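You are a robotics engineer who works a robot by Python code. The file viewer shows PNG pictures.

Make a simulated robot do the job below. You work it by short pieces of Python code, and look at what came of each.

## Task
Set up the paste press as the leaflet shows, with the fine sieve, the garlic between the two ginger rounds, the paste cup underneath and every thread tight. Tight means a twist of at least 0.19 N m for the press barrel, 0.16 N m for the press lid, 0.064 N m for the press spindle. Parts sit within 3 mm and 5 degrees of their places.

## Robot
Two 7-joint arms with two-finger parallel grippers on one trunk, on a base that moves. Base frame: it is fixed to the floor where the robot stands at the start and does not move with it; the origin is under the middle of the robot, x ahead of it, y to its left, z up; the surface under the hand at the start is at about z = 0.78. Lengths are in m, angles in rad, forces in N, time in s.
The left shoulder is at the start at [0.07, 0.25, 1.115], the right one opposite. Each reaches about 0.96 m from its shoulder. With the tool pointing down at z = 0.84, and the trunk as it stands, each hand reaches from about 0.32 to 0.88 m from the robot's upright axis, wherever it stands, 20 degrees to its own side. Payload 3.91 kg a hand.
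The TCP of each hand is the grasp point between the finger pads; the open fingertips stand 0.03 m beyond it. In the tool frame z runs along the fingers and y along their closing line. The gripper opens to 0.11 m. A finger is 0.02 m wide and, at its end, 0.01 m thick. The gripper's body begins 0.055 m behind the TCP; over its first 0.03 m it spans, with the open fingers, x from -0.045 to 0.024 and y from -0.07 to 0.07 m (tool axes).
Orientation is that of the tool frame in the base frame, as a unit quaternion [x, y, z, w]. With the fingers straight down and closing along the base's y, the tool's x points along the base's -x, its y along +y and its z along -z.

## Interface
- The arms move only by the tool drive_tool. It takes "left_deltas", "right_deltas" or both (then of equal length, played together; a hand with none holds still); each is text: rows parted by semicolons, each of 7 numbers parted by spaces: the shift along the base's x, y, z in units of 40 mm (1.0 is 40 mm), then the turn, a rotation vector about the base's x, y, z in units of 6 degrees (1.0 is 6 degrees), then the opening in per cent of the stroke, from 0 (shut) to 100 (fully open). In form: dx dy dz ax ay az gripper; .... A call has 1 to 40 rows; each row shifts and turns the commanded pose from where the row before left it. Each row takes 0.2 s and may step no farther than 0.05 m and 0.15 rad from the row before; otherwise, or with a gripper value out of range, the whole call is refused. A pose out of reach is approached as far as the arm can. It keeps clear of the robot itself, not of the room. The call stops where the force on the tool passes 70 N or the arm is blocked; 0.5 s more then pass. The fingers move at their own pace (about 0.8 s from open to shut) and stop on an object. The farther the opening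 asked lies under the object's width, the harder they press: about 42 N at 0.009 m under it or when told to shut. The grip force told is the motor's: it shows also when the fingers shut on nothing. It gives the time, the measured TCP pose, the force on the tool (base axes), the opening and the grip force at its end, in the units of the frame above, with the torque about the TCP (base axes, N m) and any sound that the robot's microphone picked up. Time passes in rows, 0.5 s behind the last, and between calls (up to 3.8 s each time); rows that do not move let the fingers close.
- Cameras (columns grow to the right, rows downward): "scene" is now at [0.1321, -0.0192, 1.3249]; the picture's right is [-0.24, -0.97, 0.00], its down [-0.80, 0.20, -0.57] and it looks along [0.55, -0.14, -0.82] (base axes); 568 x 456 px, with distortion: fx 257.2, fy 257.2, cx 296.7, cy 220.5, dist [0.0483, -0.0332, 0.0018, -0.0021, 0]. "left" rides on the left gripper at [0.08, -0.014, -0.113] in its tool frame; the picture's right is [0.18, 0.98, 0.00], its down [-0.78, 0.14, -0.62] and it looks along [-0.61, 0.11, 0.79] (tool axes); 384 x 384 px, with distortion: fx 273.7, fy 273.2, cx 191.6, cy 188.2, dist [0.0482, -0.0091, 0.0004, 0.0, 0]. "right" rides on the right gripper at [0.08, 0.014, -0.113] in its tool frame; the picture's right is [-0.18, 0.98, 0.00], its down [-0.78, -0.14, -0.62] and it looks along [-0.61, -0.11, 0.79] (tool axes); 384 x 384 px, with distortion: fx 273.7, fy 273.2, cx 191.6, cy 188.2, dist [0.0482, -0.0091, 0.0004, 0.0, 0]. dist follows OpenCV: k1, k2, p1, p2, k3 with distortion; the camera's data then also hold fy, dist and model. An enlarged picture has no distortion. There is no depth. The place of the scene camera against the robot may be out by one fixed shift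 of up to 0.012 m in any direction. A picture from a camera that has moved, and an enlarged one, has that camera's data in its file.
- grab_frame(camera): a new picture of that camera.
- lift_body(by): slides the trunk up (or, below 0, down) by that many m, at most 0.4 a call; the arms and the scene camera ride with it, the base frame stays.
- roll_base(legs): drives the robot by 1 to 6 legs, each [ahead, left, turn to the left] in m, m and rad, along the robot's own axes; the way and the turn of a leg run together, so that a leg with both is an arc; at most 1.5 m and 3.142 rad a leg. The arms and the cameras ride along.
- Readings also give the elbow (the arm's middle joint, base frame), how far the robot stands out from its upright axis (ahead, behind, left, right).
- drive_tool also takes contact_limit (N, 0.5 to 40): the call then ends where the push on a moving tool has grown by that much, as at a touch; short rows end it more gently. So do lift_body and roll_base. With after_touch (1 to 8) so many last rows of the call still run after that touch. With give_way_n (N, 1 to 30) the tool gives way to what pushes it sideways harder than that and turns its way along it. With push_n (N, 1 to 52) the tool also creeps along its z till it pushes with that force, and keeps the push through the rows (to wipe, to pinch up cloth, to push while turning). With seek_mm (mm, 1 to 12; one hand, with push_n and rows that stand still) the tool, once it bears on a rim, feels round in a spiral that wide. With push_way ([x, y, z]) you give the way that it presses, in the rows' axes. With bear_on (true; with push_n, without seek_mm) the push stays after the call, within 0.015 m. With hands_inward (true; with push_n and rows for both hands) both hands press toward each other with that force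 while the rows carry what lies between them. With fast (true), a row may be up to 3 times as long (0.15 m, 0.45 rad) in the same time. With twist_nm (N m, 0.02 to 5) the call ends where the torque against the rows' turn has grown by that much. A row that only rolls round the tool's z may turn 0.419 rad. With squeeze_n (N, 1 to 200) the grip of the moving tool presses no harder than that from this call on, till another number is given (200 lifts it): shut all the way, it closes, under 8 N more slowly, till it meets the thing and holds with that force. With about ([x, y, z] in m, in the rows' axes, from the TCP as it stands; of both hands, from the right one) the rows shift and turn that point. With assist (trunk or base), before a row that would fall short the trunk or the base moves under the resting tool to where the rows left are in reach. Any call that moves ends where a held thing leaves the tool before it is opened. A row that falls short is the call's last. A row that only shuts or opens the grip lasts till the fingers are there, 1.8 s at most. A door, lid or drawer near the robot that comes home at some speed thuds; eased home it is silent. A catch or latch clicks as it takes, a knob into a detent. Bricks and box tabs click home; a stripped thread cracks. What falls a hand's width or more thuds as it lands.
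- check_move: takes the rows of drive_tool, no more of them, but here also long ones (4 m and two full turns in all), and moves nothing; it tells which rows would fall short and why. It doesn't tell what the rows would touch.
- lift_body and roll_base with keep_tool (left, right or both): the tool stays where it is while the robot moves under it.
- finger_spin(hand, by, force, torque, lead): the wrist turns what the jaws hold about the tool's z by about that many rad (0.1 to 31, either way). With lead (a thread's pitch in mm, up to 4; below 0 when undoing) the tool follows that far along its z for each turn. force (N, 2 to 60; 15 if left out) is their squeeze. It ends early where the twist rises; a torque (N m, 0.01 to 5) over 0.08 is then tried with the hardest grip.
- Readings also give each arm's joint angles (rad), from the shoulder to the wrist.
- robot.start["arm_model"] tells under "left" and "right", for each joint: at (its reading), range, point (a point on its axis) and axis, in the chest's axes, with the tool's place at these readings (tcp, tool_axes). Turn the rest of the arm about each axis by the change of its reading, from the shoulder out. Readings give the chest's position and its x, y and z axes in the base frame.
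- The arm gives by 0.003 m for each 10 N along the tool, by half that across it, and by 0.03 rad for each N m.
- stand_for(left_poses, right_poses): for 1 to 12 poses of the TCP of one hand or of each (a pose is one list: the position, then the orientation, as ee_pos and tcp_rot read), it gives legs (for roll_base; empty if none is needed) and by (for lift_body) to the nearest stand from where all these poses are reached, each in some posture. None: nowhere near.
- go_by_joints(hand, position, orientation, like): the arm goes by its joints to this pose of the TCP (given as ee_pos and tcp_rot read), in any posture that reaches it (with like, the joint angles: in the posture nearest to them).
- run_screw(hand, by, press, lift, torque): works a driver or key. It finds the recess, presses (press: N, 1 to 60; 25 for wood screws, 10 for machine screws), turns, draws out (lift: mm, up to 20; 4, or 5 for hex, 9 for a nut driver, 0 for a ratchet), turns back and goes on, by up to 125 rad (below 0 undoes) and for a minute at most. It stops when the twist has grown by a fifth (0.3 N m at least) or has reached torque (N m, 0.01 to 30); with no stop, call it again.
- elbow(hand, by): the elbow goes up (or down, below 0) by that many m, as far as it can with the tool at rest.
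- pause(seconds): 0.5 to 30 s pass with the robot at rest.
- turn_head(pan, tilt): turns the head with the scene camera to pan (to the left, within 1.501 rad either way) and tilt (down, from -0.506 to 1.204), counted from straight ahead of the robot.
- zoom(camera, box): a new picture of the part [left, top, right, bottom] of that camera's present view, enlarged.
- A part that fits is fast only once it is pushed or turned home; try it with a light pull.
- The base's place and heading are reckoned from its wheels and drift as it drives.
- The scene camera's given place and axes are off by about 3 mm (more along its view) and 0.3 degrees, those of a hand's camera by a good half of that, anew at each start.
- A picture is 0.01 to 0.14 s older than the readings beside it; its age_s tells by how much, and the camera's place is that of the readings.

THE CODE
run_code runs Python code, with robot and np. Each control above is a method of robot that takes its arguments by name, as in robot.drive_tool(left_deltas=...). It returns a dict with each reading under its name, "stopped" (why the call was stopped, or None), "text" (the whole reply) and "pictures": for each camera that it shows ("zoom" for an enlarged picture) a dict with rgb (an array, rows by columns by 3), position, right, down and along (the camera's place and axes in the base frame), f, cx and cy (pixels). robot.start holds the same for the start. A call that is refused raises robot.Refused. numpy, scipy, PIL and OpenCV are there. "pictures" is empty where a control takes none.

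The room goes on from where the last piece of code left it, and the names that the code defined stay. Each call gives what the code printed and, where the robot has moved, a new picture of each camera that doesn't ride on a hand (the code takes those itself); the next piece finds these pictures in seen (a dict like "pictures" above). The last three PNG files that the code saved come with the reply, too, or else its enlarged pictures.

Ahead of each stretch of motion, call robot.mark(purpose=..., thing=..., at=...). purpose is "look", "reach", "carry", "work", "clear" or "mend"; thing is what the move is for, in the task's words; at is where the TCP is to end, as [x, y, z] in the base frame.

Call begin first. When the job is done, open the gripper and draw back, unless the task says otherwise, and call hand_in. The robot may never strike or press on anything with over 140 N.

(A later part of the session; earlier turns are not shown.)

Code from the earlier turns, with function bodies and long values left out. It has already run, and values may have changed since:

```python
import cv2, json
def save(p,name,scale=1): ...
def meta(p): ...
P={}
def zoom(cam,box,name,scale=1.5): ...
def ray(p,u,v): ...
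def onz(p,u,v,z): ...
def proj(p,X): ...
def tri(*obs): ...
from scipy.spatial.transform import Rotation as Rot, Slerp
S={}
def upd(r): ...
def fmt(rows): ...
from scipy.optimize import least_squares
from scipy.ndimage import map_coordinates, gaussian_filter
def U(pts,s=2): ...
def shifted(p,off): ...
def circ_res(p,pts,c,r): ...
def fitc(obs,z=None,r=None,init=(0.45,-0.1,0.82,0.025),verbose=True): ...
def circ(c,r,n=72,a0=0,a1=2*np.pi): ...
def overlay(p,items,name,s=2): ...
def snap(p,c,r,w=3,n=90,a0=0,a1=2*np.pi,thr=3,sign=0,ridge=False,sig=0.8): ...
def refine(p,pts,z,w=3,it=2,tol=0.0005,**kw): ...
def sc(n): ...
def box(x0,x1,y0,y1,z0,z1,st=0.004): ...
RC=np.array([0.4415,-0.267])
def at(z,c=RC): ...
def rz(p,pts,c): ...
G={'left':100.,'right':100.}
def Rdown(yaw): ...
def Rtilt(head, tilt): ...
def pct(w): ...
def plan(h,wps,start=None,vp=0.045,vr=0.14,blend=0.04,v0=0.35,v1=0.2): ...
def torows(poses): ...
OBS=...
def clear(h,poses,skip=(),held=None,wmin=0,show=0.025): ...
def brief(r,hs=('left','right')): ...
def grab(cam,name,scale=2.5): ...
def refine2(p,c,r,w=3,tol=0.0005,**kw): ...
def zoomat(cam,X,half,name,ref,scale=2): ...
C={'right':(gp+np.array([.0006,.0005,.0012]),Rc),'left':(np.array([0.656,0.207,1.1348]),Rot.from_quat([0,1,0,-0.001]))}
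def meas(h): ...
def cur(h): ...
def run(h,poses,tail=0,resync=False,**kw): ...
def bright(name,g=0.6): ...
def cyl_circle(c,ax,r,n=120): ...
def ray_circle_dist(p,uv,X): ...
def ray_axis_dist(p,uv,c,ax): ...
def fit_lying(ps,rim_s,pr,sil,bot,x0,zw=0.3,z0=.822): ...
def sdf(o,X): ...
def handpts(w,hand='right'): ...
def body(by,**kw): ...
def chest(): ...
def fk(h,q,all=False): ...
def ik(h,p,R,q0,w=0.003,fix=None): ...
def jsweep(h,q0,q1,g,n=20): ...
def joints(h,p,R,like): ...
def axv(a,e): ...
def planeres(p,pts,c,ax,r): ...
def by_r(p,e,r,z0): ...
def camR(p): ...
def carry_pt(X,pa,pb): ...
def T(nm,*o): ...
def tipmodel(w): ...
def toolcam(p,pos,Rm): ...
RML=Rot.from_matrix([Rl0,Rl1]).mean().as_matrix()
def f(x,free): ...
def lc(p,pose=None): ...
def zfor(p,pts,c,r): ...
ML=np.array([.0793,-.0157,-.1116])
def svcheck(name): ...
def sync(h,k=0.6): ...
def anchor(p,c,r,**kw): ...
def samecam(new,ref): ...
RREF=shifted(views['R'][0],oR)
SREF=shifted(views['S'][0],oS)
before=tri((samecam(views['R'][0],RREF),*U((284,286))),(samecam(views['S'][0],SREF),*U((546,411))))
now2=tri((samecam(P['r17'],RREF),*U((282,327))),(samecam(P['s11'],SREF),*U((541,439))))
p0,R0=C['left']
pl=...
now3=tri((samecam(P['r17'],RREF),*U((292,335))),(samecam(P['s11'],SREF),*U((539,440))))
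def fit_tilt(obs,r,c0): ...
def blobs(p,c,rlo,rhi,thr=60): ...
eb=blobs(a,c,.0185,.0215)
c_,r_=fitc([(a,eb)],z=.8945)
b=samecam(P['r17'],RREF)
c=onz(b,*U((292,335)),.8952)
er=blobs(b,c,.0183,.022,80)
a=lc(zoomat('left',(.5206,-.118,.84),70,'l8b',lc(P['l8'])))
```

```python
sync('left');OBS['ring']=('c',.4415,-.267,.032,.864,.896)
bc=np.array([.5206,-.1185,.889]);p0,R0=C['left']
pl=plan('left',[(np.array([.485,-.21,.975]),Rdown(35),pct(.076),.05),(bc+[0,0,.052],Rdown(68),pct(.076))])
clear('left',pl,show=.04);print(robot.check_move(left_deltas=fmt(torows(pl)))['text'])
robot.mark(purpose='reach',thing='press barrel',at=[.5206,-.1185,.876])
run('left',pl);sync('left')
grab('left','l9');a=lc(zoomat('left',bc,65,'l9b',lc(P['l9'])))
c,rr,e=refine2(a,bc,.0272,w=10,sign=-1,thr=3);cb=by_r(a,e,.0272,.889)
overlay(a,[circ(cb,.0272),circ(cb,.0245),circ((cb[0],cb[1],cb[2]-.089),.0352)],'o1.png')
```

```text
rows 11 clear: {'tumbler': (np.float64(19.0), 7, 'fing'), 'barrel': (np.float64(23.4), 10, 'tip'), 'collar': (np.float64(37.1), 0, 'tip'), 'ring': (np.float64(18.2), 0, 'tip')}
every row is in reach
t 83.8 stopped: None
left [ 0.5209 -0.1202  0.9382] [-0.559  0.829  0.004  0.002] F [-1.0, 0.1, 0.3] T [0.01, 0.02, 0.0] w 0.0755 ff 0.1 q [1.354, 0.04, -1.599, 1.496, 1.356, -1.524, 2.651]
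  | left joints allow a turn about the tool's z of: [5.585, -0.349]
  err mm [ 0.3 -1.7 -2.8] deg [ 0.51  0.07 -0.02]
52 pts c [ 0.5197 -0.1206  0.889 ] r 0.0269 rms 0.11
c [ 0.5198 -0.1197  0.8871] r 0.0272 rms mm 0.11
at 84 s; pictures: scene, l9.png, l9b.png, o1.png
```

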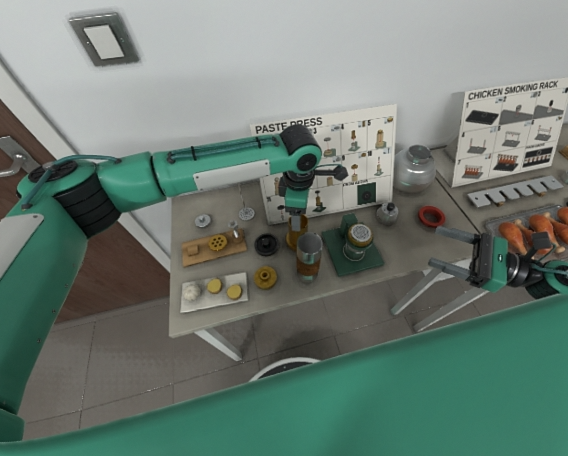

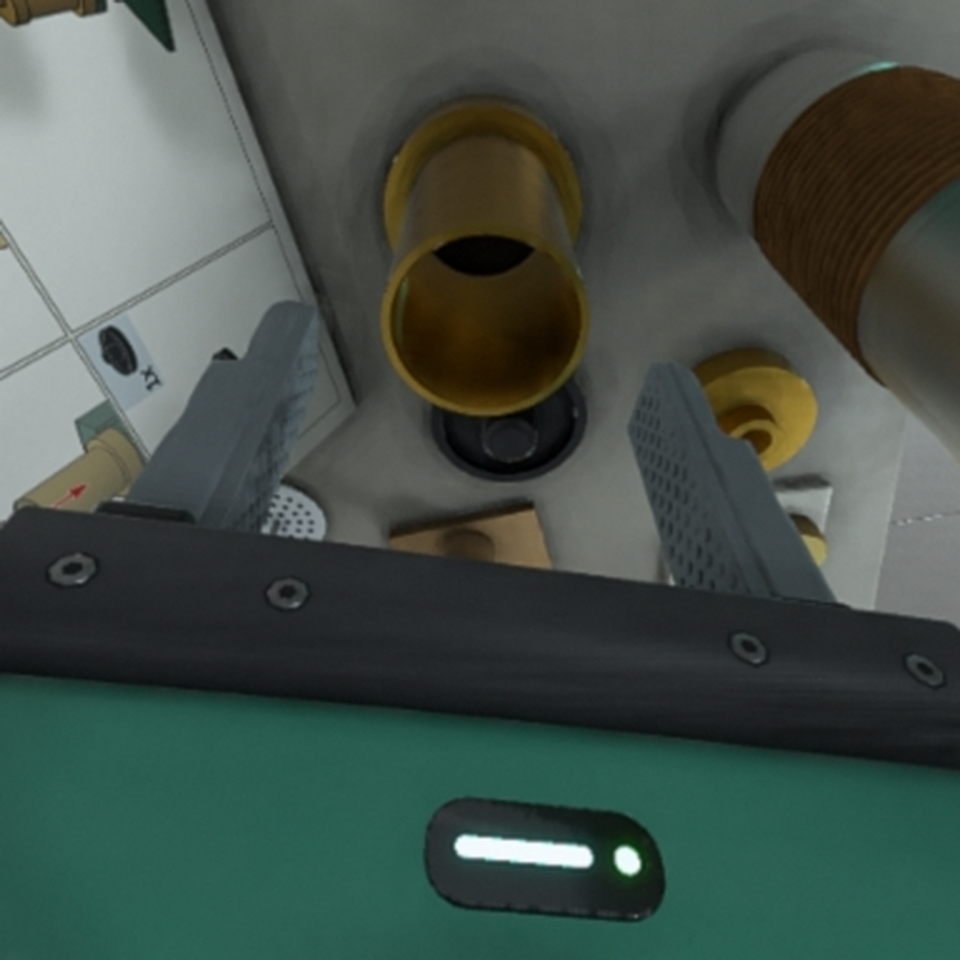

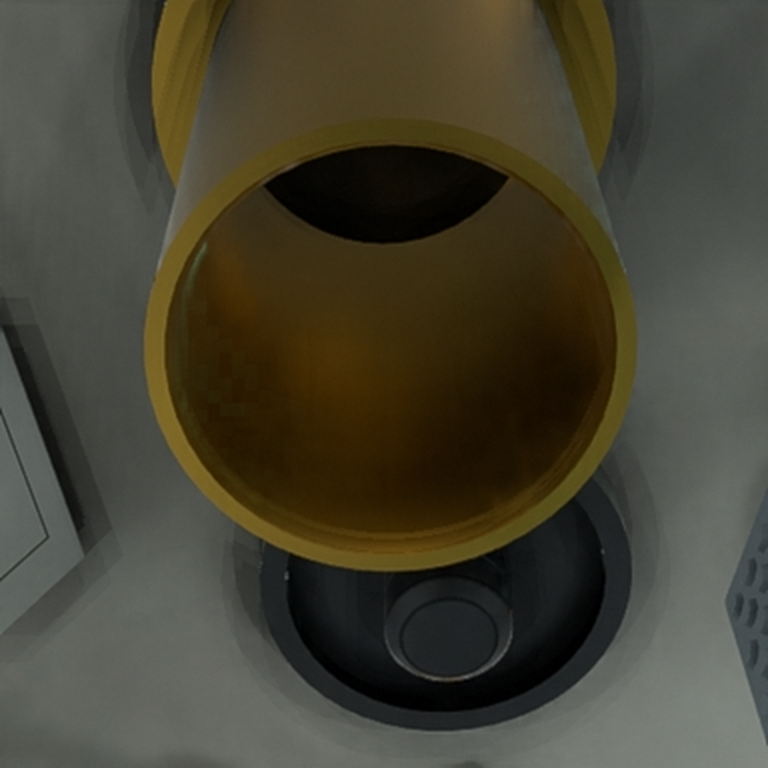

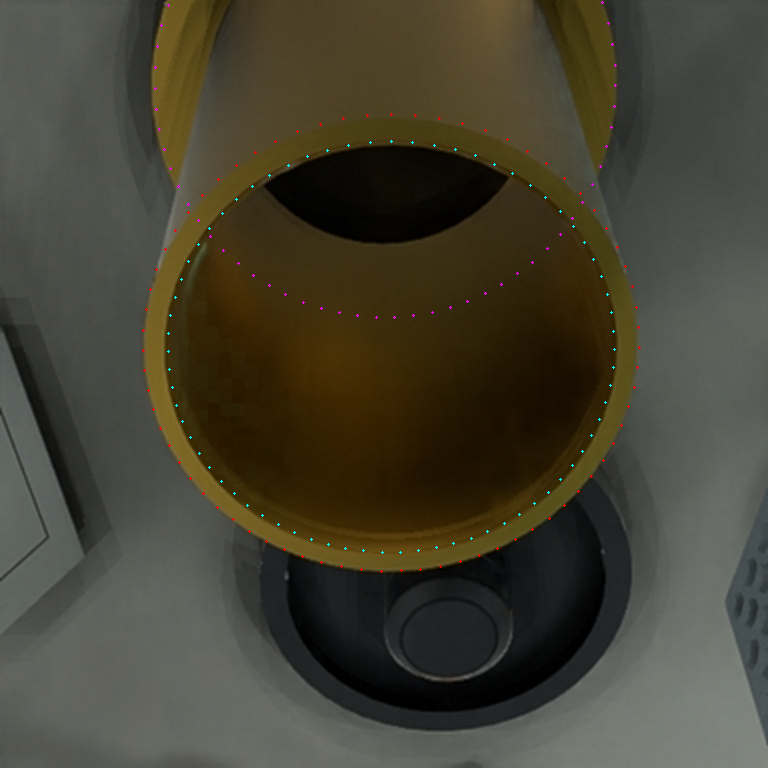

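```python
cb=by_r(a,e,.0270,.889);g=np.array([cb[0],cb[1],cb[2]-.013])
pl=plan('left',[(g+[0,0,.03],None,pct(.07),.01),(g,None,pct(.064))],vp=.02);clear('left',pl)
pl+=[pl[-1],(g,pl[-1][1],0.)]
run('left',pl,tail=1,squeeze_n=40)
grab('left','l10');a=lc(zoom('left',[100,30,290,220],'l10b',2))
```

```text
c [ 0.5197 -0.1203  0.8883] r 0.027 rms mm 0.11
rows 5 clear: {'tumbler': (np.float64(14.5), 3, 'green'), 'barrel': (np.float64(4.5), 4, 'fing')}
t 86.2 stopped: None
left [ 0.5197 -0.1192  0.8751] [-0.559  0.829  0.004  0.003] F [-0.4, -1.4, 0.1] T [-0.05, -0.03, 0.01] w 0.054 ff 42.1 q [1.272, 0.03, -1.646, 1.445, 1.279, -1.461, 2.63]
  | left joints allow a turn about the tool's z of: [5.585, -0.349]
  err mm [-0.   1.1 -0.2] deg [ 0.57 -0.03 -0.02]
at 86 s; pictures: scene, l10.png, l10b.png
```

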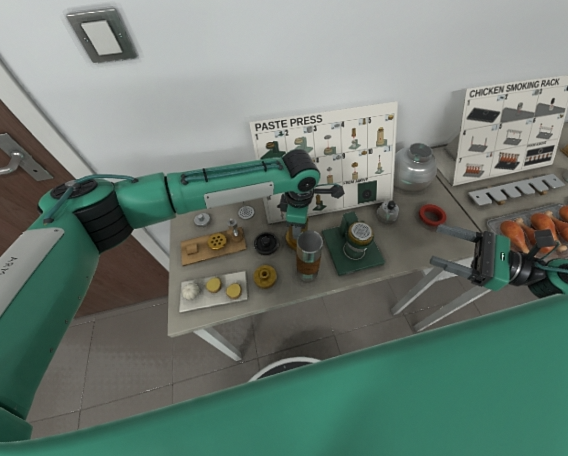

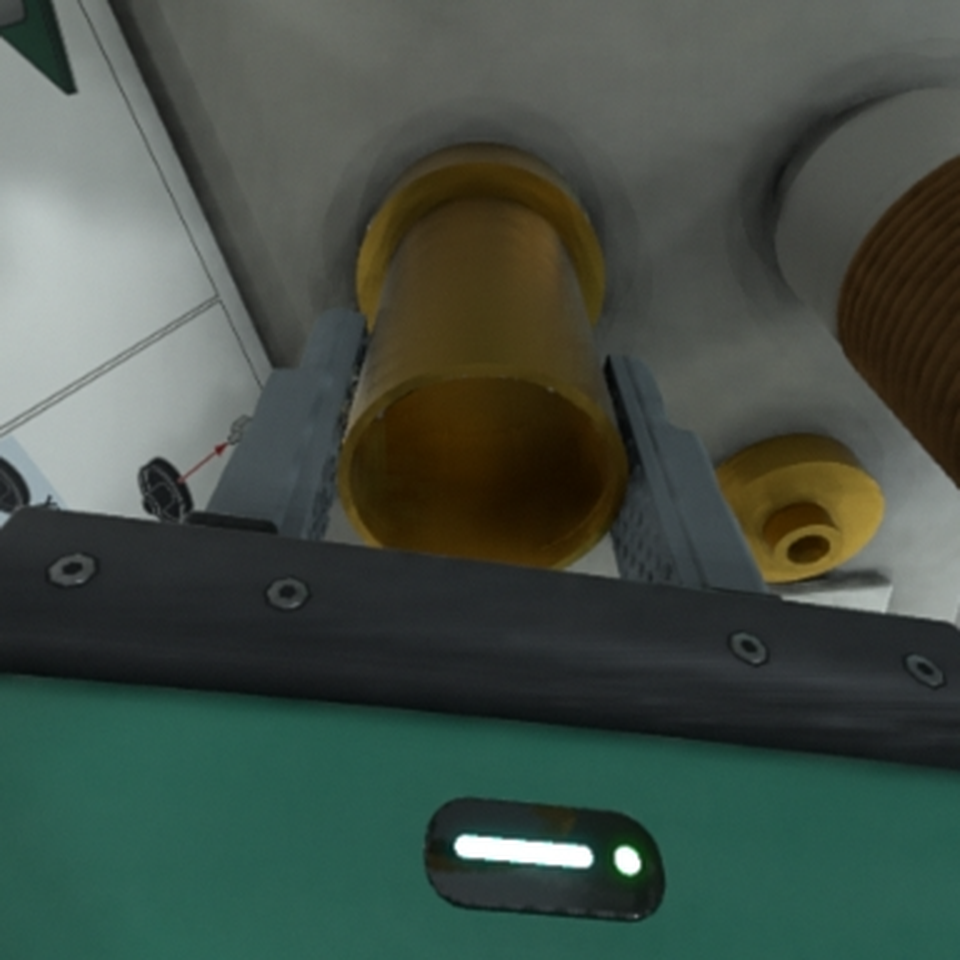

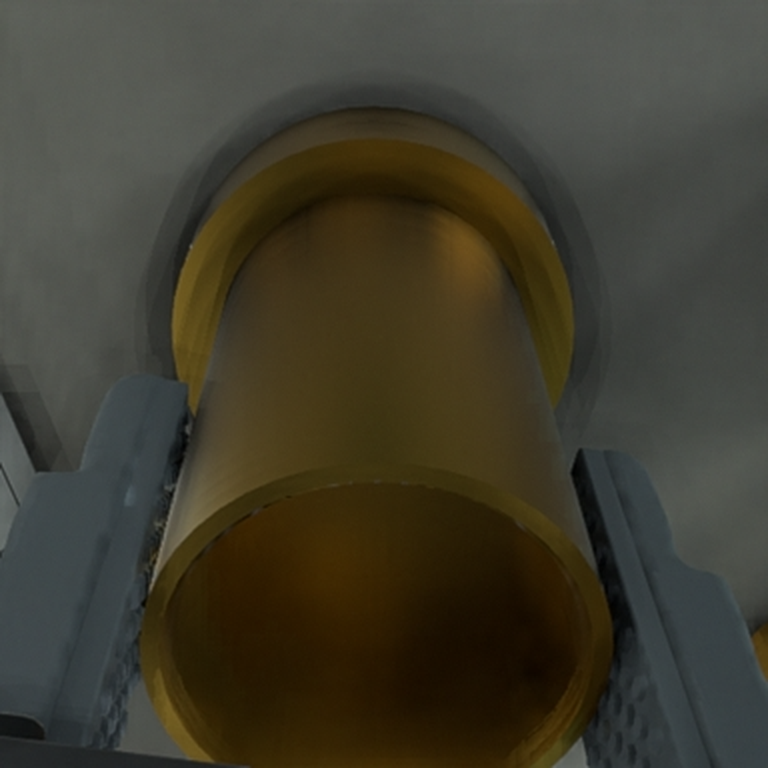

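```python
def tc(p): return toolcam(p,np.array([ML[0],-ML[1],-ML[2]]),np.diag([1,-1,-1])@RML)   # tool frame with y,z flipped so that z is up
def untc(c): return np.array([c[0],-c[1],-c[2]])
a=tc(P['l10b'])
top=U([(140,645),(165,570),(230,505),(300,473),(380,464),(480,484),(560,537),(603,600),(612,660),(590,728),(555,762),(150,700),(180,748)])
c,r=fitc([(a,top)],r=.0271,init=(0,0,.013,.027));c,rr,e=refine2(a,c,.0271,w=2,thr=1.2);ct=by_r(a,e,.0271,.013)
fl=U([(172,330),(185,260),(230,195),(300,152),(380,140),(470,162),(540,225),(572,300),(572,360),(558,405),(182,380)])
c,r=fitc([(a,fl)],z=ct[2]-.089);c,rr,e=refine2(a,c,r,w=2,thr=1.2,a0=-2,a1=2);cf=c
print('bottom z',zfor(a,U([(240,170),(300,123),(375,107),(450,125),(520,180)]),cf,rr))
print('shoulder',fitc([(a,U([(245,262),(300,212),(370,195),(440,208),(500,260)]))],z=cf[2]))
print(untc(ct),untc(cf))
pm,Rm=meas('left');print('world up in tool',Rm.inv().apply([0,0,-1]))
print(fk('left',np.array(S['left_joint angles']))[1].inv().apply([0,0,-1]),camR(P['l10']).T@[0,0,-1]@RML.T)
```

```text
c [-0.0019 -0.      0.012 ] r 0.0271 rms mm 0.19
56 pts c [-0.0016 -0.      0.012 ] r 0.0272 rms 0.10
c [-0.0013  0.      0.0124] r 0.0271 rms mm 0.1
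c [-0.0012 -0.0001 -0.0766] r 0.0357 rms mm 0.18
83 pts c [-0.0012  0.0001 -0.0766] r 0.0357 rms 0.12
bottom z (np.float64(-0.0955), np.float64(0.42))
c [-0.001   0.     -0.0766] r 0.0269 rms mm 0.07
shoulder (array([-9.75926293e-04,  1.85754076e-05, -7.65761867e-02]), np.float64(0.026850751447509157))
[-1.30100654e-03 -4.98655415e-05 -1.24238133e-02] [-0.00117266 -0.00011901  0.07657619]
world up in tool [ 0.00944839 -0.00327883  0.99994999]
[1.09420429e-02 9.91836047e-04 9.99939642e-01] [8.75990544e-03 1.18444454e-05 9.99979477e-01]
at 86 s; pictures: none, as the robot has not moved
```

```python
ML=np.array([.080,-.0157,-.113]);sync('left');p0,R0=C['left']
heldB=np.concatenate([circ((0,0,z),r,36) for z,r in((.095,.036),(.075,.036),(.04,.027),(0,.027))])
tp=at(1.001)+[.0005,.0005,0]
pl=plan('left',[(p0+[.002,0,.155],None,None,.055),(tp+[.004,.008,.035],Rdown(70),None,.03),(tp,Rdown(70),None)],vp=.038)
clear('left',pl,skip=['barrel','flange'],held=heldB,wmin=.054,show=.04);print(robot.check_move(left_deltas=fmt(torows(pl)))['text'])
robot.mark(purpose='carry',thing='press barrel',at=[.4415,-.267,.98])
run('left',pl);sync('left');del OBS['barrel'],OBS['flange']
zoom('right',[135,0,275,160],'r19',2.5);zoom('scene',[325,170,415,260],'s12',2);zoom('left',[110,20,280,190],'l11',2)
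```

```text
rows 11 clear: {'tumbler': (np.float64(14.5), 0, 'green'), 'plate': (np.float64(39.4), 0, 'held'), 'post': (np.float64(29.8), 10, 'held'), 'collar': (np.float64(29.0), 10, 'held'), 'ring': (np.float64(10.5), 10, 'held'), 'table': (np.float64(6.4), 0, 'held'), 'leaflet': (np.float64(40.0), 0, 'held'), 'wheel': (np.float64(26.0), 0, 'held')}
every row is in reach
t 88.8 stopped: None
left [ 0.4422 -0.2678  1.0017] [-0.572  0.82   0.002  0.003] F [0.2, -0.3, -4.3] T [0.02, -0.04, -0.01] w 0.054 ff 41.6 q [1.442, -0.321, -1.545, 1.311, 1.429, -1.609, 2.848]
  | left joints allow a turn about the tool's z of: [5.76, -0.175]
  err mm [ 0.2 -1.3  0.7] deg [ 0.38 -0.15 -0.2 ]
at 89 s; pictures: scene, r19.png, s12.png, l11.png
```

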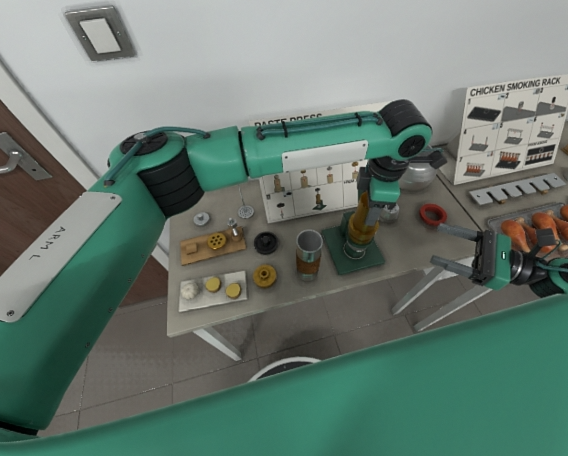

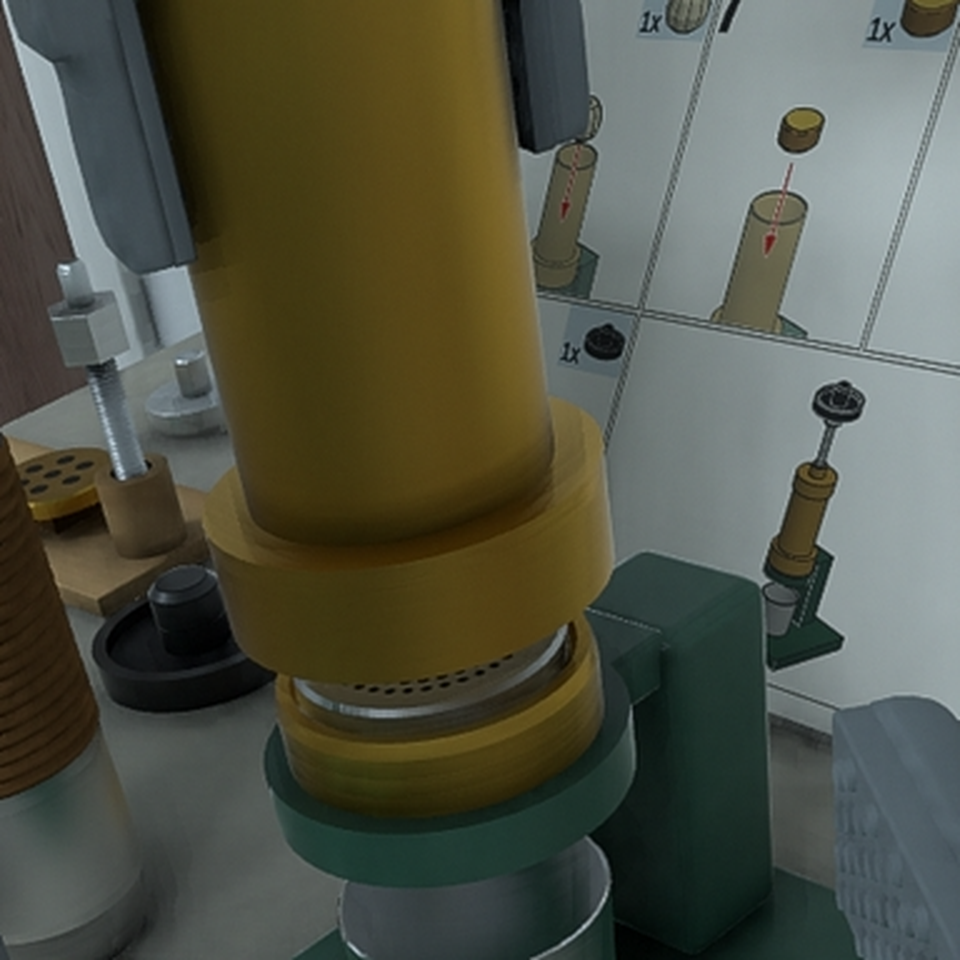

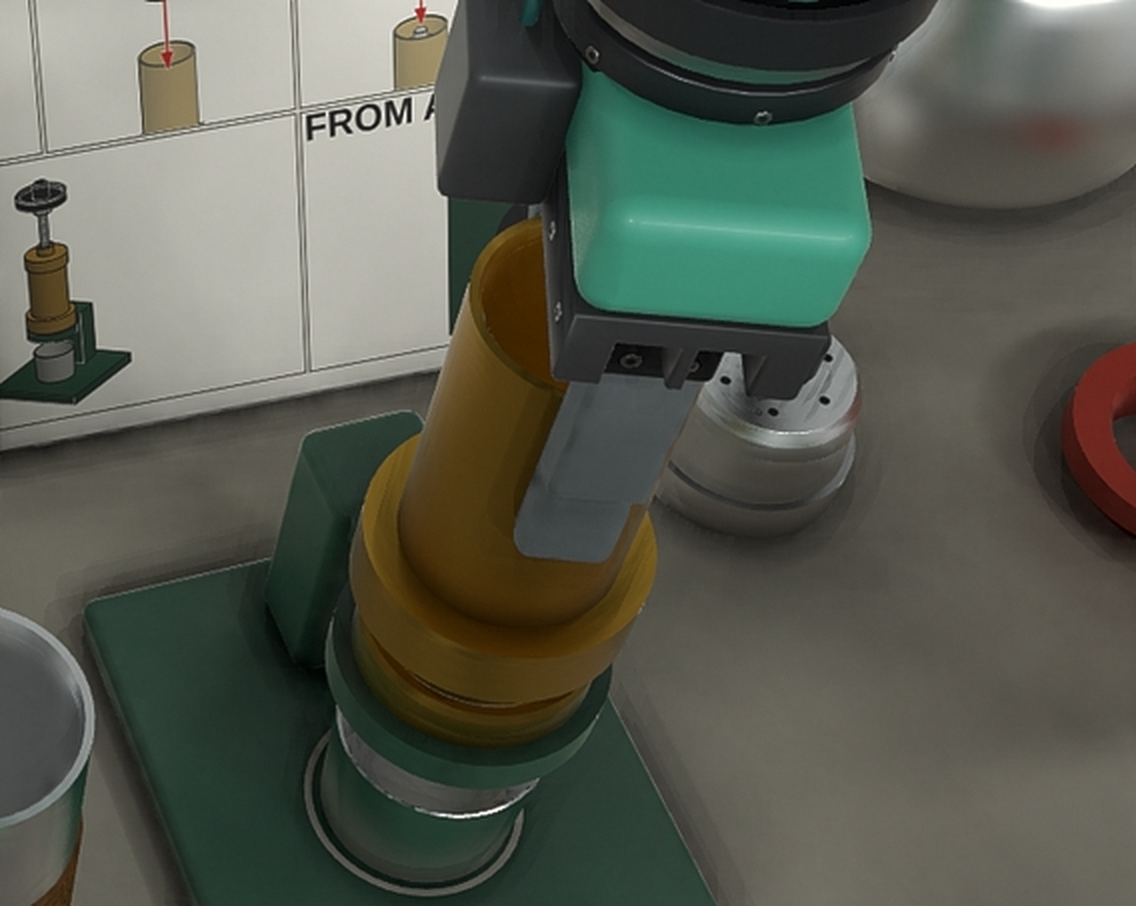

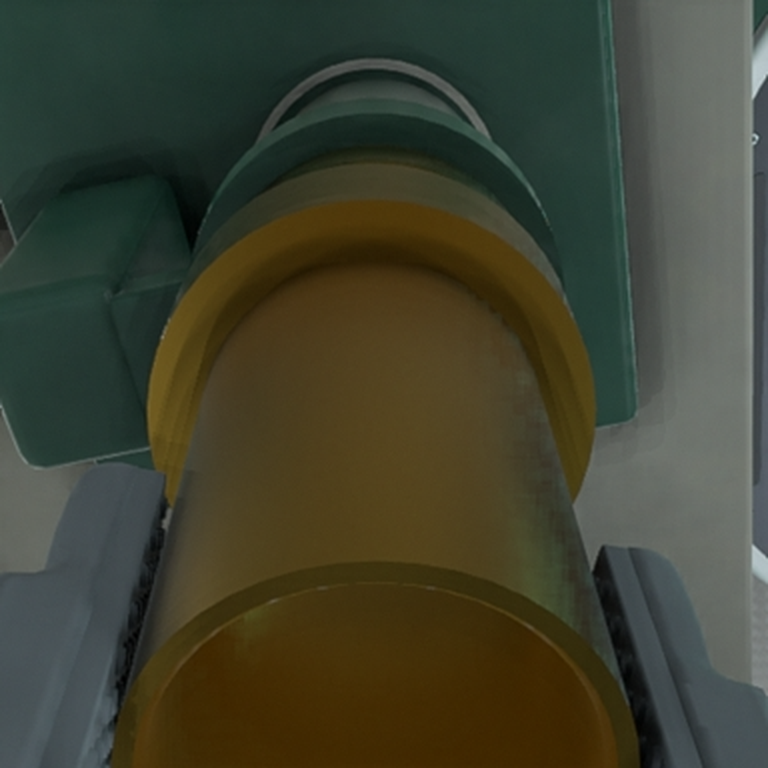

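```python
def edge_x(p,u,v,w=3,nrm=(1,0)):
    im=np.asarray(p['rgb']).astype(float);s=np.arange(-w-1,w+1.01,.2);n=np.array(nrm,float);n/=np.linalg.norm(n)
    prof=np.stack([np.mean([map_coordinates(im[...,k],[v+s*n[1]+t*n[0],u+s*n[0]-t*n[1]],order=1) for t in(-1,0,1)],0) for k in range(3)],1)
    g=np.linalg.norm(np.gradient(gaussian_filter(prof,(2,0)),axis=0),axis=1);g[:5]=0;g[-5:]=0;k=g.argmax();m=(g>.6*g[k])&(np.abs(s-s[k])<1.5);ss=(s[m]*g[m]).sum()/g[m].sum()
    return u+ss*n[0],v+ss*n[1]
def lat(p,L,Rr,s=2,snapit=True,w=2,c=None):
    "sideways offset (mm, + to the camera's left) of an upright cylinder from c, and its radius"
    c=RC if c is None else c;o=np.array(p['position']);d0=np.array(c[:2])-o[:2];D=np.linalg.norm(d0);a0=np.arctan2(d0[1],d0[0]);az=[]
    for pts in(L,Rr):
        aa=[]
        for uv in U(pts,s):
            if snapit: uv=edge_x(p,*uv,w=w)
            d=ray(p,*uv)[1];aa.append((np.arctan2(d[1],d[0])-a0+np.pi)%(2*np.pi)-np.pi)
        az.append(np.mean(aa))
    off=1000*D*np.mean(az);rad=1000*D*np.sin(abs(az[0]-az[1])/2);print('  az %.0f off %.2f r %.2f'%(np.degrees(a0),off,rad));return np.array([-np.sin(a0),np.cos(a0)]),off
def solve2(*lo): return np.linalg.lstsq(np.array([l[0] for l in lo]),np.array([l[1] for l in lo]),rcond=None)[0]
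b=samecam(P['r19'],RREF);s=samecam(P['s12'],SREF)
print('R collar');r1=lat(b,[(270,790),(275,812)],[(633,720),(635,750)],2.5)
print('R flange');r2=lat(b,[(209,550),(218,585),(227,618)],[(605,470),(609,510),(612,545)],2.5)
print('R tube hi');r3=lat(b,[(197,300),(210,350)],[(523,200),(530,260)],2.5)
print('S collar');s1=lat(s,[(329,640),(327,655)],[(610,692),(604,708)])
print('S flange');s2=lat(s,[(361,515),(356,540),(352,565)],[(652,585),(643,605),(635,625)])
print('collar',solve2(r1,s1),'flange',solve2(r2,s2))
overlay(b,[circ(at(.875),.036),circ(at(.865),.036),circ(at(.9265),.0357),circ(at(.9065),.0357)],'o1.png',2.5);overlay(s,[circ(at(.875),.036),circ(at(.865),.036),circ(at(.9265),.0357),circ(at(.9065),.0357)],'o2.png')
```

```text
R collar
  az 53 off 0.34 r 35.77
R flange
  az 53 off 0.49 r 35.38
R tube hi
  az 53 off 0.80 r 26.87
S collar
  az -39 off 0.22 r 35.80
S flange
  az -39 off 1.32 r 35.40
collar [-0.13079177  0.39409276] flange [0.41642719 1.36242747]
at 89 s; pictures: o1.png, o2.png
```

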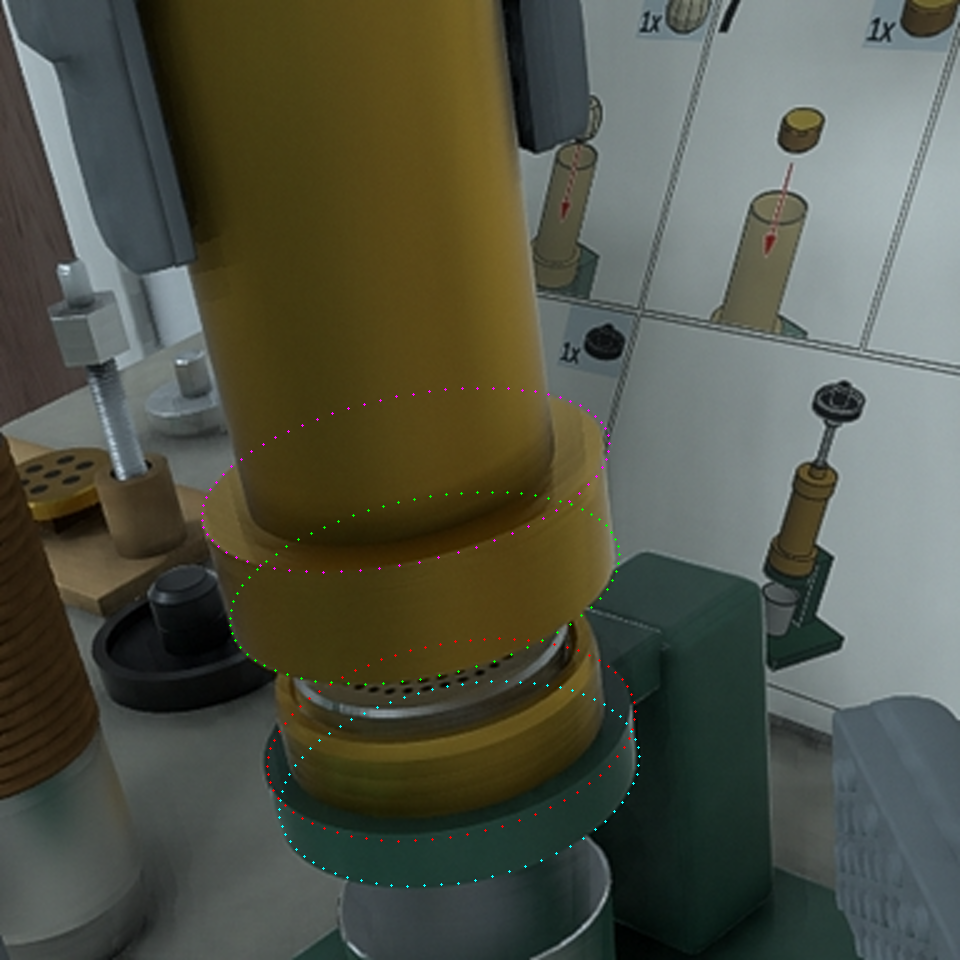

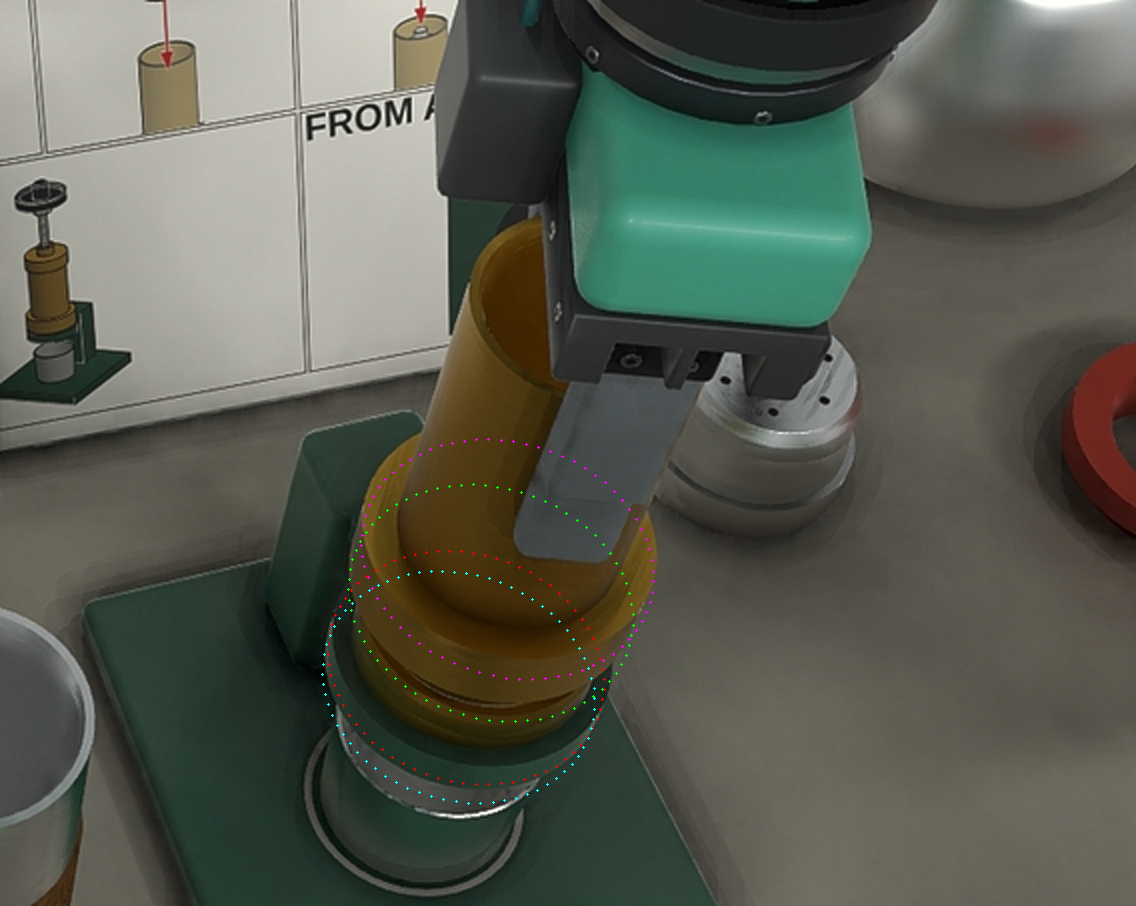

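```python
print(S['chest position'],P['s12']['position'],P['s11']['position'])
p0,R0=C['left']
pl=[(p0,R0,0.)]+[(p0+np.array([-.0005,-.0009,-z]),R0,0.) for z in(.004,.008,.011,.013,.015,.017,.0185,.02,.0215,.023,.0245,.026,.0275,.029)]
run('left',pl,contact_limit=5)
zoom('right',[150,50,260,160],'r19',2.5);zoom('scene',[330,195,400,255],'s12',2)
```

```text
[0.0035, -0.0024, 1.2309] [ 0.13   -0.0229  1.4411] [ 0.1295 -0.0226  1.4491]
t 90.9 stopped: stopped in row 8 (left hand): the force on the tool changed by as much as was asked; the commanded pose now lies on the row's line, as far along as the tool got
left [ 0.4407 -0.2685  0.9854] [-0.572  0.82   0.002  0.003] F [-3.9, 0.5, -5.2] T [-0.05, -0.01, -0.01] w 0.054 ff 41.8 q [1.415, -0.323, -1.564, 1.304, 1.41, -1.592, 2.843]
  | left joints allow a turn about the tool's z of: [5.76, -0.175]
  | stopped in row 8 (left hand): the force on the tool changed by as much as was asked; the commanded pose now lies on the row's line, as far along as the tool got
  err mm [-0.9 -0.3 13. ] deg [ 0.38 -0.15 -0.2 ]
at 91 s; pictures: scene, r19.png, s12.png
```

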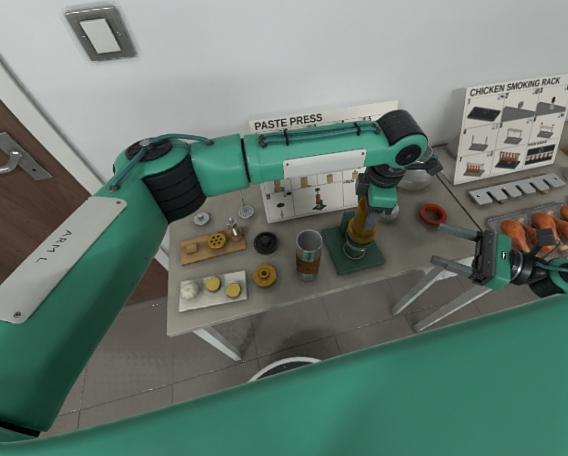

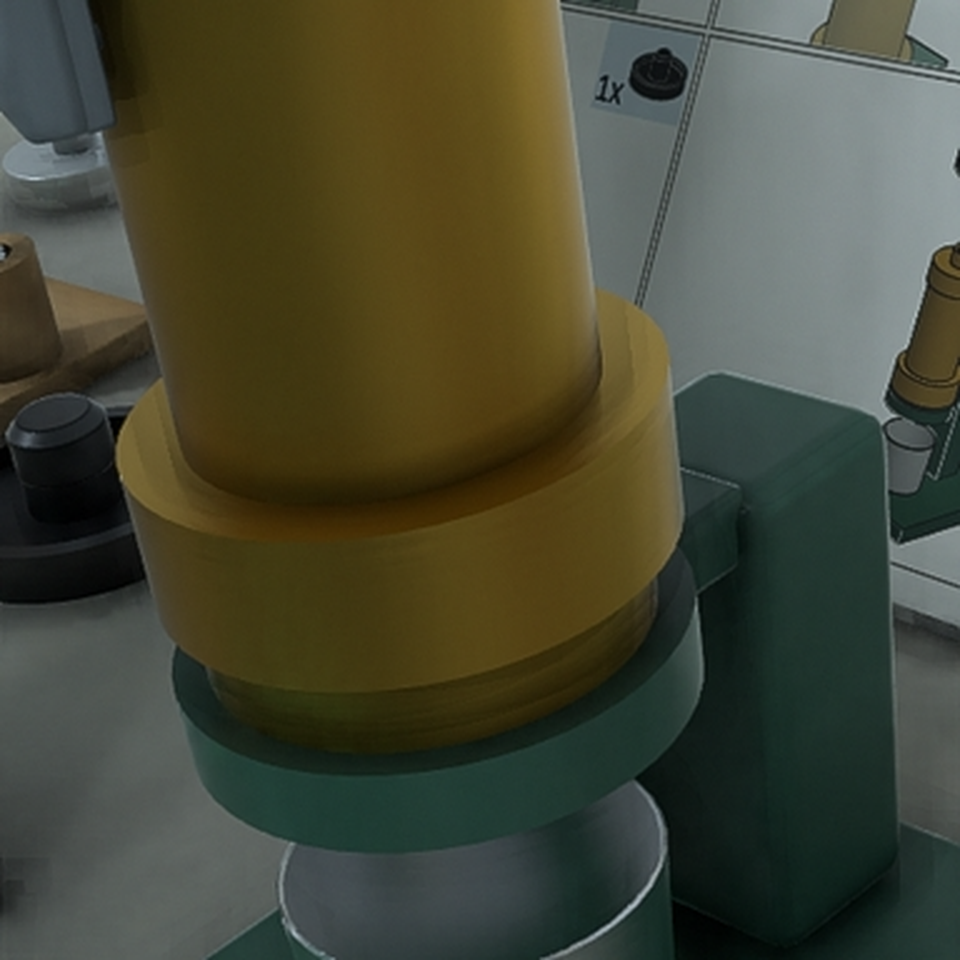

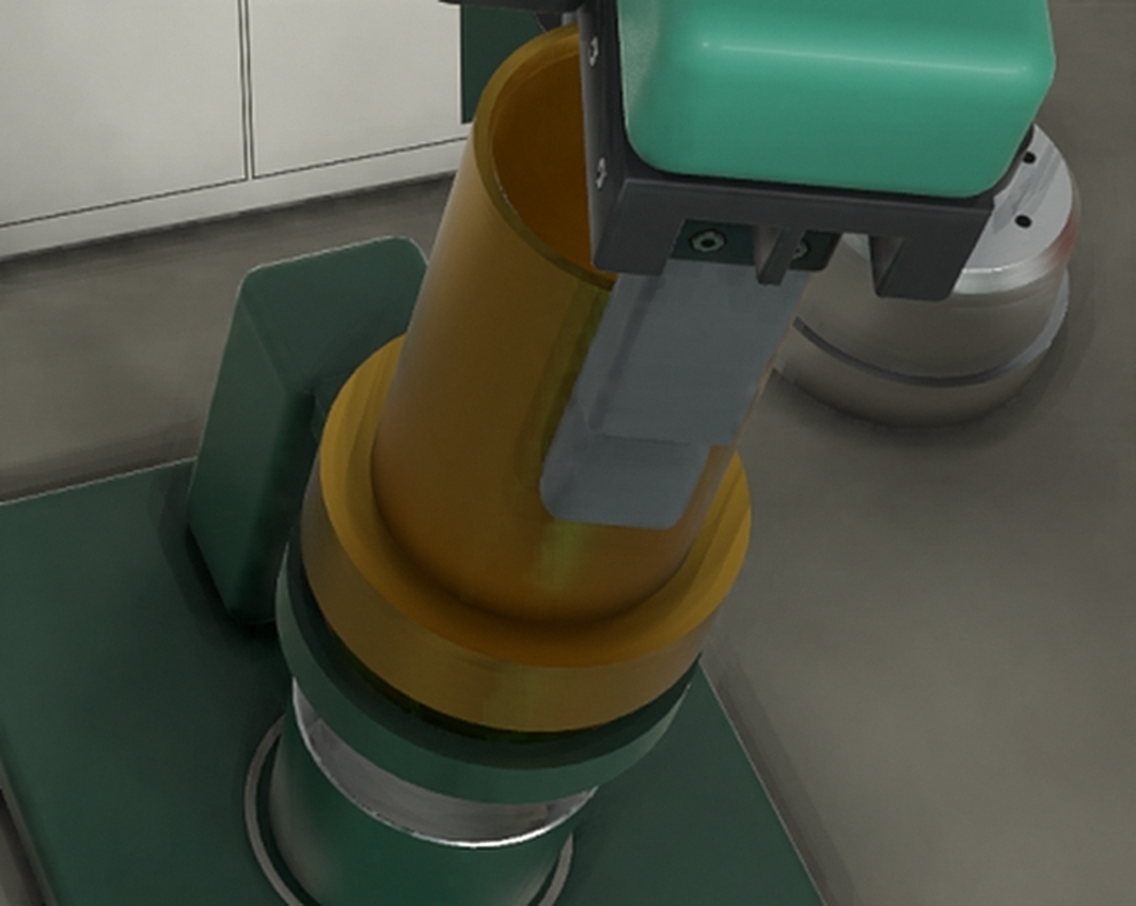

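```python
b=samecam(P['r19'],RREF);s=sc('s12')
r1=lat(b,[(176,695),(183,725),(191,755)],[(698,625),(701,650),(704,675)],2.5)
r2=lat(b,[(127,505),(140,555),(152,600)],[(672,385),(677,450),(681,500)],2.5)
s1=lat(s,[(281,570),(277,590)],[(692,690),(685,708)])
s2=lat(s,[(318,455),(310,485),(303,515)],[(742,560),(730,590),(718,620)])
print('flange-collar',solve2(r2,s2)-solve2(r1,s1))
print('flange bottom z',zfor(b,U([(200,665),(260,685),(340,692),(440,680),(540,650),(630,597)],2.5),RC,.0355),'top',zfor(b,U([(160,515),(230,538),(320,542),(430,525),(540,485),(630,425)],2.5),RC,.0355),'collar top',zfor(b,U([(200,735),(270,765),(360,775),(470,763),(580,725),(660,670)],2.5),RC,.036))
r=upd(robot.pause(seconds=0.5));brief(r,('left',))
```

```text
az 53 off 0.28 r 35.82
  az 53 off 0.45 r 35.33
  az -39 off 0.33 r 36.38
  az -39 off 0.69 r 35.61
flange-collar [0.08274625 0.39328544]
Traceback (most recent call last):
  File "code74", line 8, in <module>
    print('flange bottom z',zfor(b,U([(200,665),(260,685),(340,692),(440,680),(540,650),(630,597)],2.5),RC,.0355),'top',zfor(b,U([(160,515),(230,538),(320,542),(430,525),(540,485),(630,425)],2.5),RC,.0355),'collar top',zfor(b,U([(200,735),(270,765),(360,775),(470,763),(580,725),(660,670)],2.5),RC,.036))
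                            ~~~~^^^^^^^^^^^^^^^^^^^^^^^^^^^^^^^^^^^^^^^^^^^^^^^^^^^^^^^^^^^^^^^^^^^^^^^^^^^^^^^^^
  File "code55", line 10, in zfor
    s=least_squares(lambda x:circ_res(p,pts,np.array([c[0],c[1],x[0]]),r),[c[2]],x_scale=.001);return round(s.x[0],4),round(1000*np.std(s.fun),2)
                                                                           ~^^^
IndexError: index 2 is out of bounds for axis 0 with size 2
at 91 s; pictures: none, as the robot has not moved
```

```python
c0=at(.89)
print('flange bottom z',zfor(b,U([(200,665),(260,685),(340,692),(440,680),(540,650),(630,597)],2.5),c0,.0355),'top',zfor(b,U([(160,515),(230,538),(320,542),(430,525),(540,485),(630,425)],2.5),c0,.0355),'collar top',zfor(b,U([(200,735),(270,765),(360,775),(470,763),(580,725),(660,670)],2.5),c0,.036))
r=upd(robot.pause(seconds=0.5));brief(r,('left',))
```

```text
flange bottom z (np.float64(0.8886), np.float64(0.59)) top (np.float64(0.8801), np.float64(12.29)) collar top (np.float64(0.8765), np.float64(0.41))
t 91.4 stopped: None
left [ 0.4407 -0.2685  0.9854] [-0.572  0.82   0.002  0.003] F [-4.9, 1.9, -5.9] T [0.02, 0.05, 0.04] w 0.054 ff 42.5 q [1.415, -0.323, -1.564, 1.304, 1.41, -1.592, 2.843]
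at 91 s; pictures: scene
```

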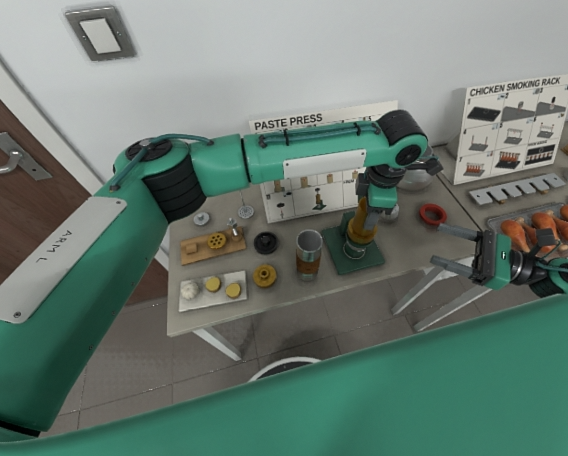

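```python
robot.mark(purpose='work',thing='press barrel',at=[.4415,-.267,.978])
def screw_rows(h,ang,step,shift=(0,0,0),ecc=(0,0),ramp=True):
    p0,R0=C[h];e=np.array([ecc[0],ecc[1],0]);ctr=p0+R0.apply(e)
    n=int(np.ceil(abs(ang)/step));w=np.ones(n)
    if ramp and n>3: w=np.concatenate([[.5],np.ones(n-1),[.5]])
    a=np.concatenate([[0],np.cumsum(w)/w.sum()*ang]);out=[]
    for k,t in enumerate(a):
        R=Rot.from_rotvec([0,0,-t])*R0;out.append((ctr+np.array(shift)*min(1,k)-R.apply(e),R,G[h]))
    return out
z0=meas('left')[0][2]
pl=screw_rows('left',np.pi,.14,shift=(-.0007,.0003,0),ecc=(-.0005,0))
r=run('left',pl,push_n=5,twist_nm=0.15,resync=True)
zoom('right',[150,50,260,160],'r20',2.5);zoom('scene',[315,195,405,280],'s13',2)
```

```text
t 96.5 stopped: None
left [ 0.4422 -0.2661  0.9823] [ 0.818  0.574 -0.004  0.003] F [-1.7, 1.3, 0.7] T [-0.04, -0.04, 0.0] w 0.054 ff 41.9 q [1.442, -0.311, -1.593, 1.314, 1.449, -1.546, -0.291]
  | left joints allow a turn about the tool's z of: [2.618, -3.316]
  err mm [ 1.9  1.2 -3.1] deg [-0.16  0.03  0.32]
at 97 s; pictures: scene, r20.png, s13.png
```

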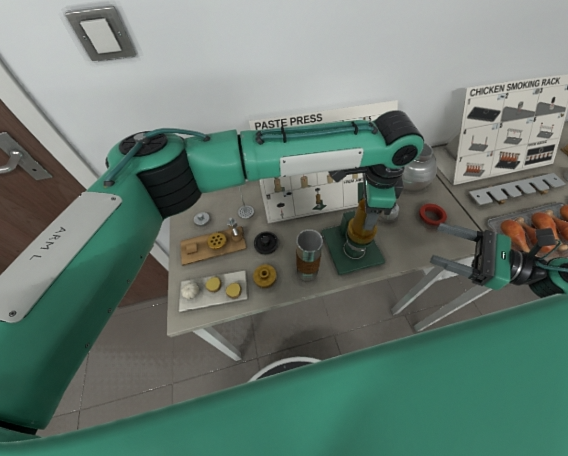

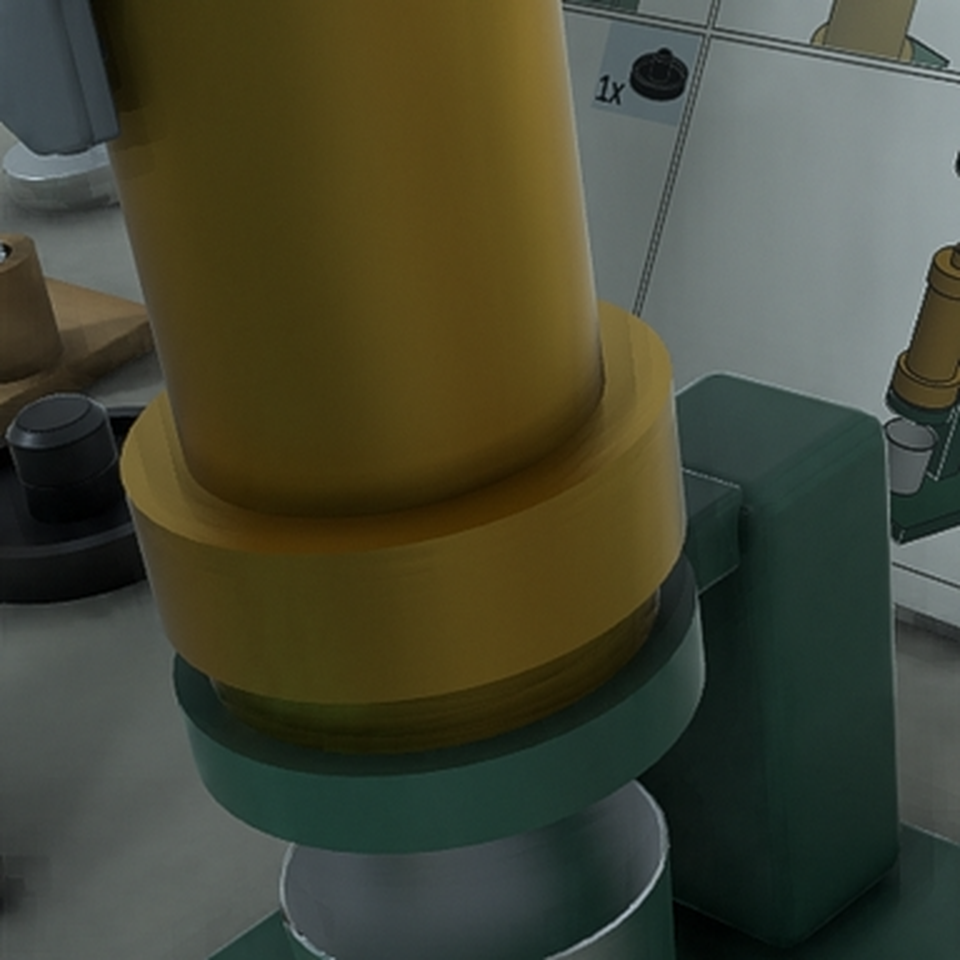

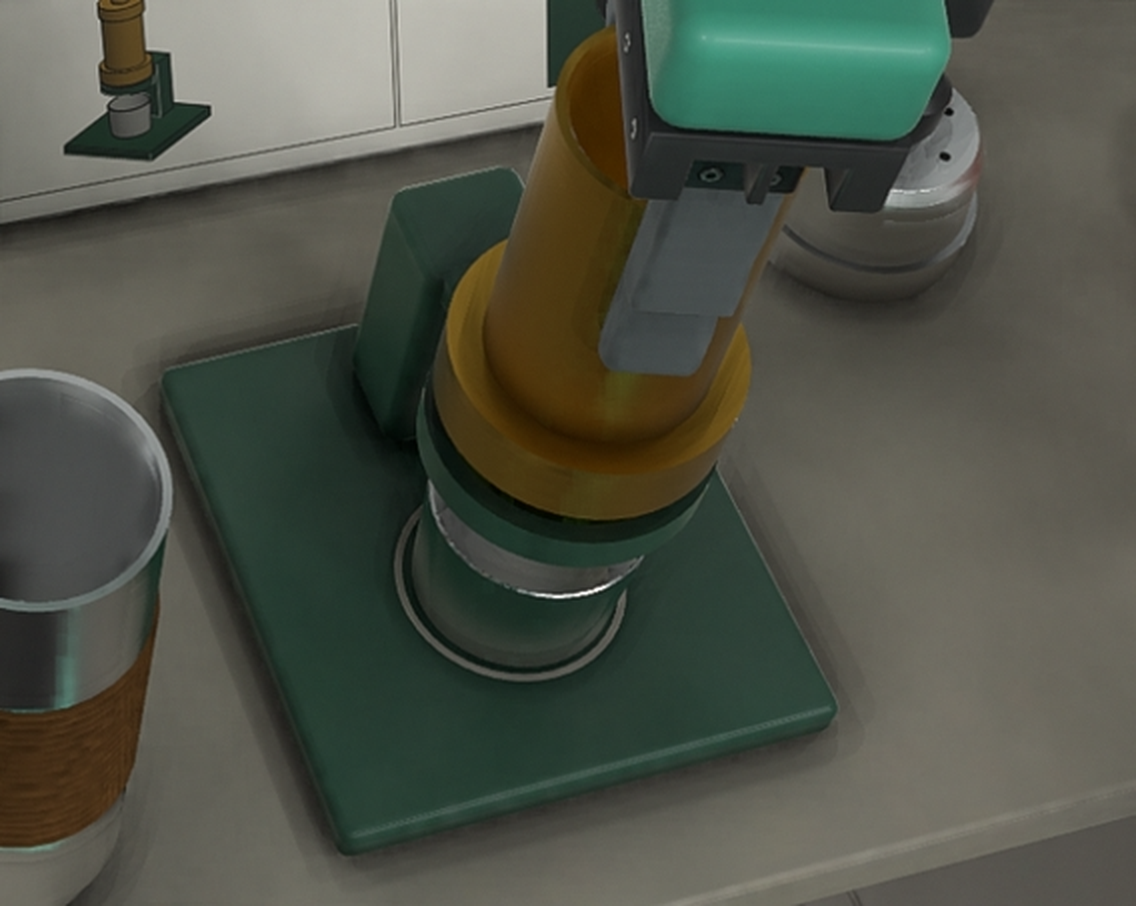

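```python
r=upd(robot.finger_spin(hand='left',by=22,force=20,torque=0.28,lead=3));brief(r,('left',));print([k for k in r if k not in S or 'spin' in k or 'roll' in k])
C['left']=meas('left');G['left']=pct(S['left_gripper_width'])
zoom('right',[150,50,260,160],'r21',2.5);zoom('scene',[315,195,405,280],'s14',2)
```

```text
t 165.9 stopped: the twist at the wrist rose to the torque asked for
left [ 0.4435 -0.2666  0.9754] [ 0.484  0.875 -0.003  0.002] F [-0.2, -0.4, 0.6] T [0.0, 0.0, 0.02] w 0.0692 ff 0.1 q [1.152, -0.344, -1.318, 1.311, 1.068, -1.817, 0.527]
  | fingers rolled: 15.76
  | strokes: 8
  | stopped: the twist at the wrist rose to the torque asked for
['text', 'fingers rolled', 'pictures']
at 166 s; pictures: scene, r21.png, s14.png
```

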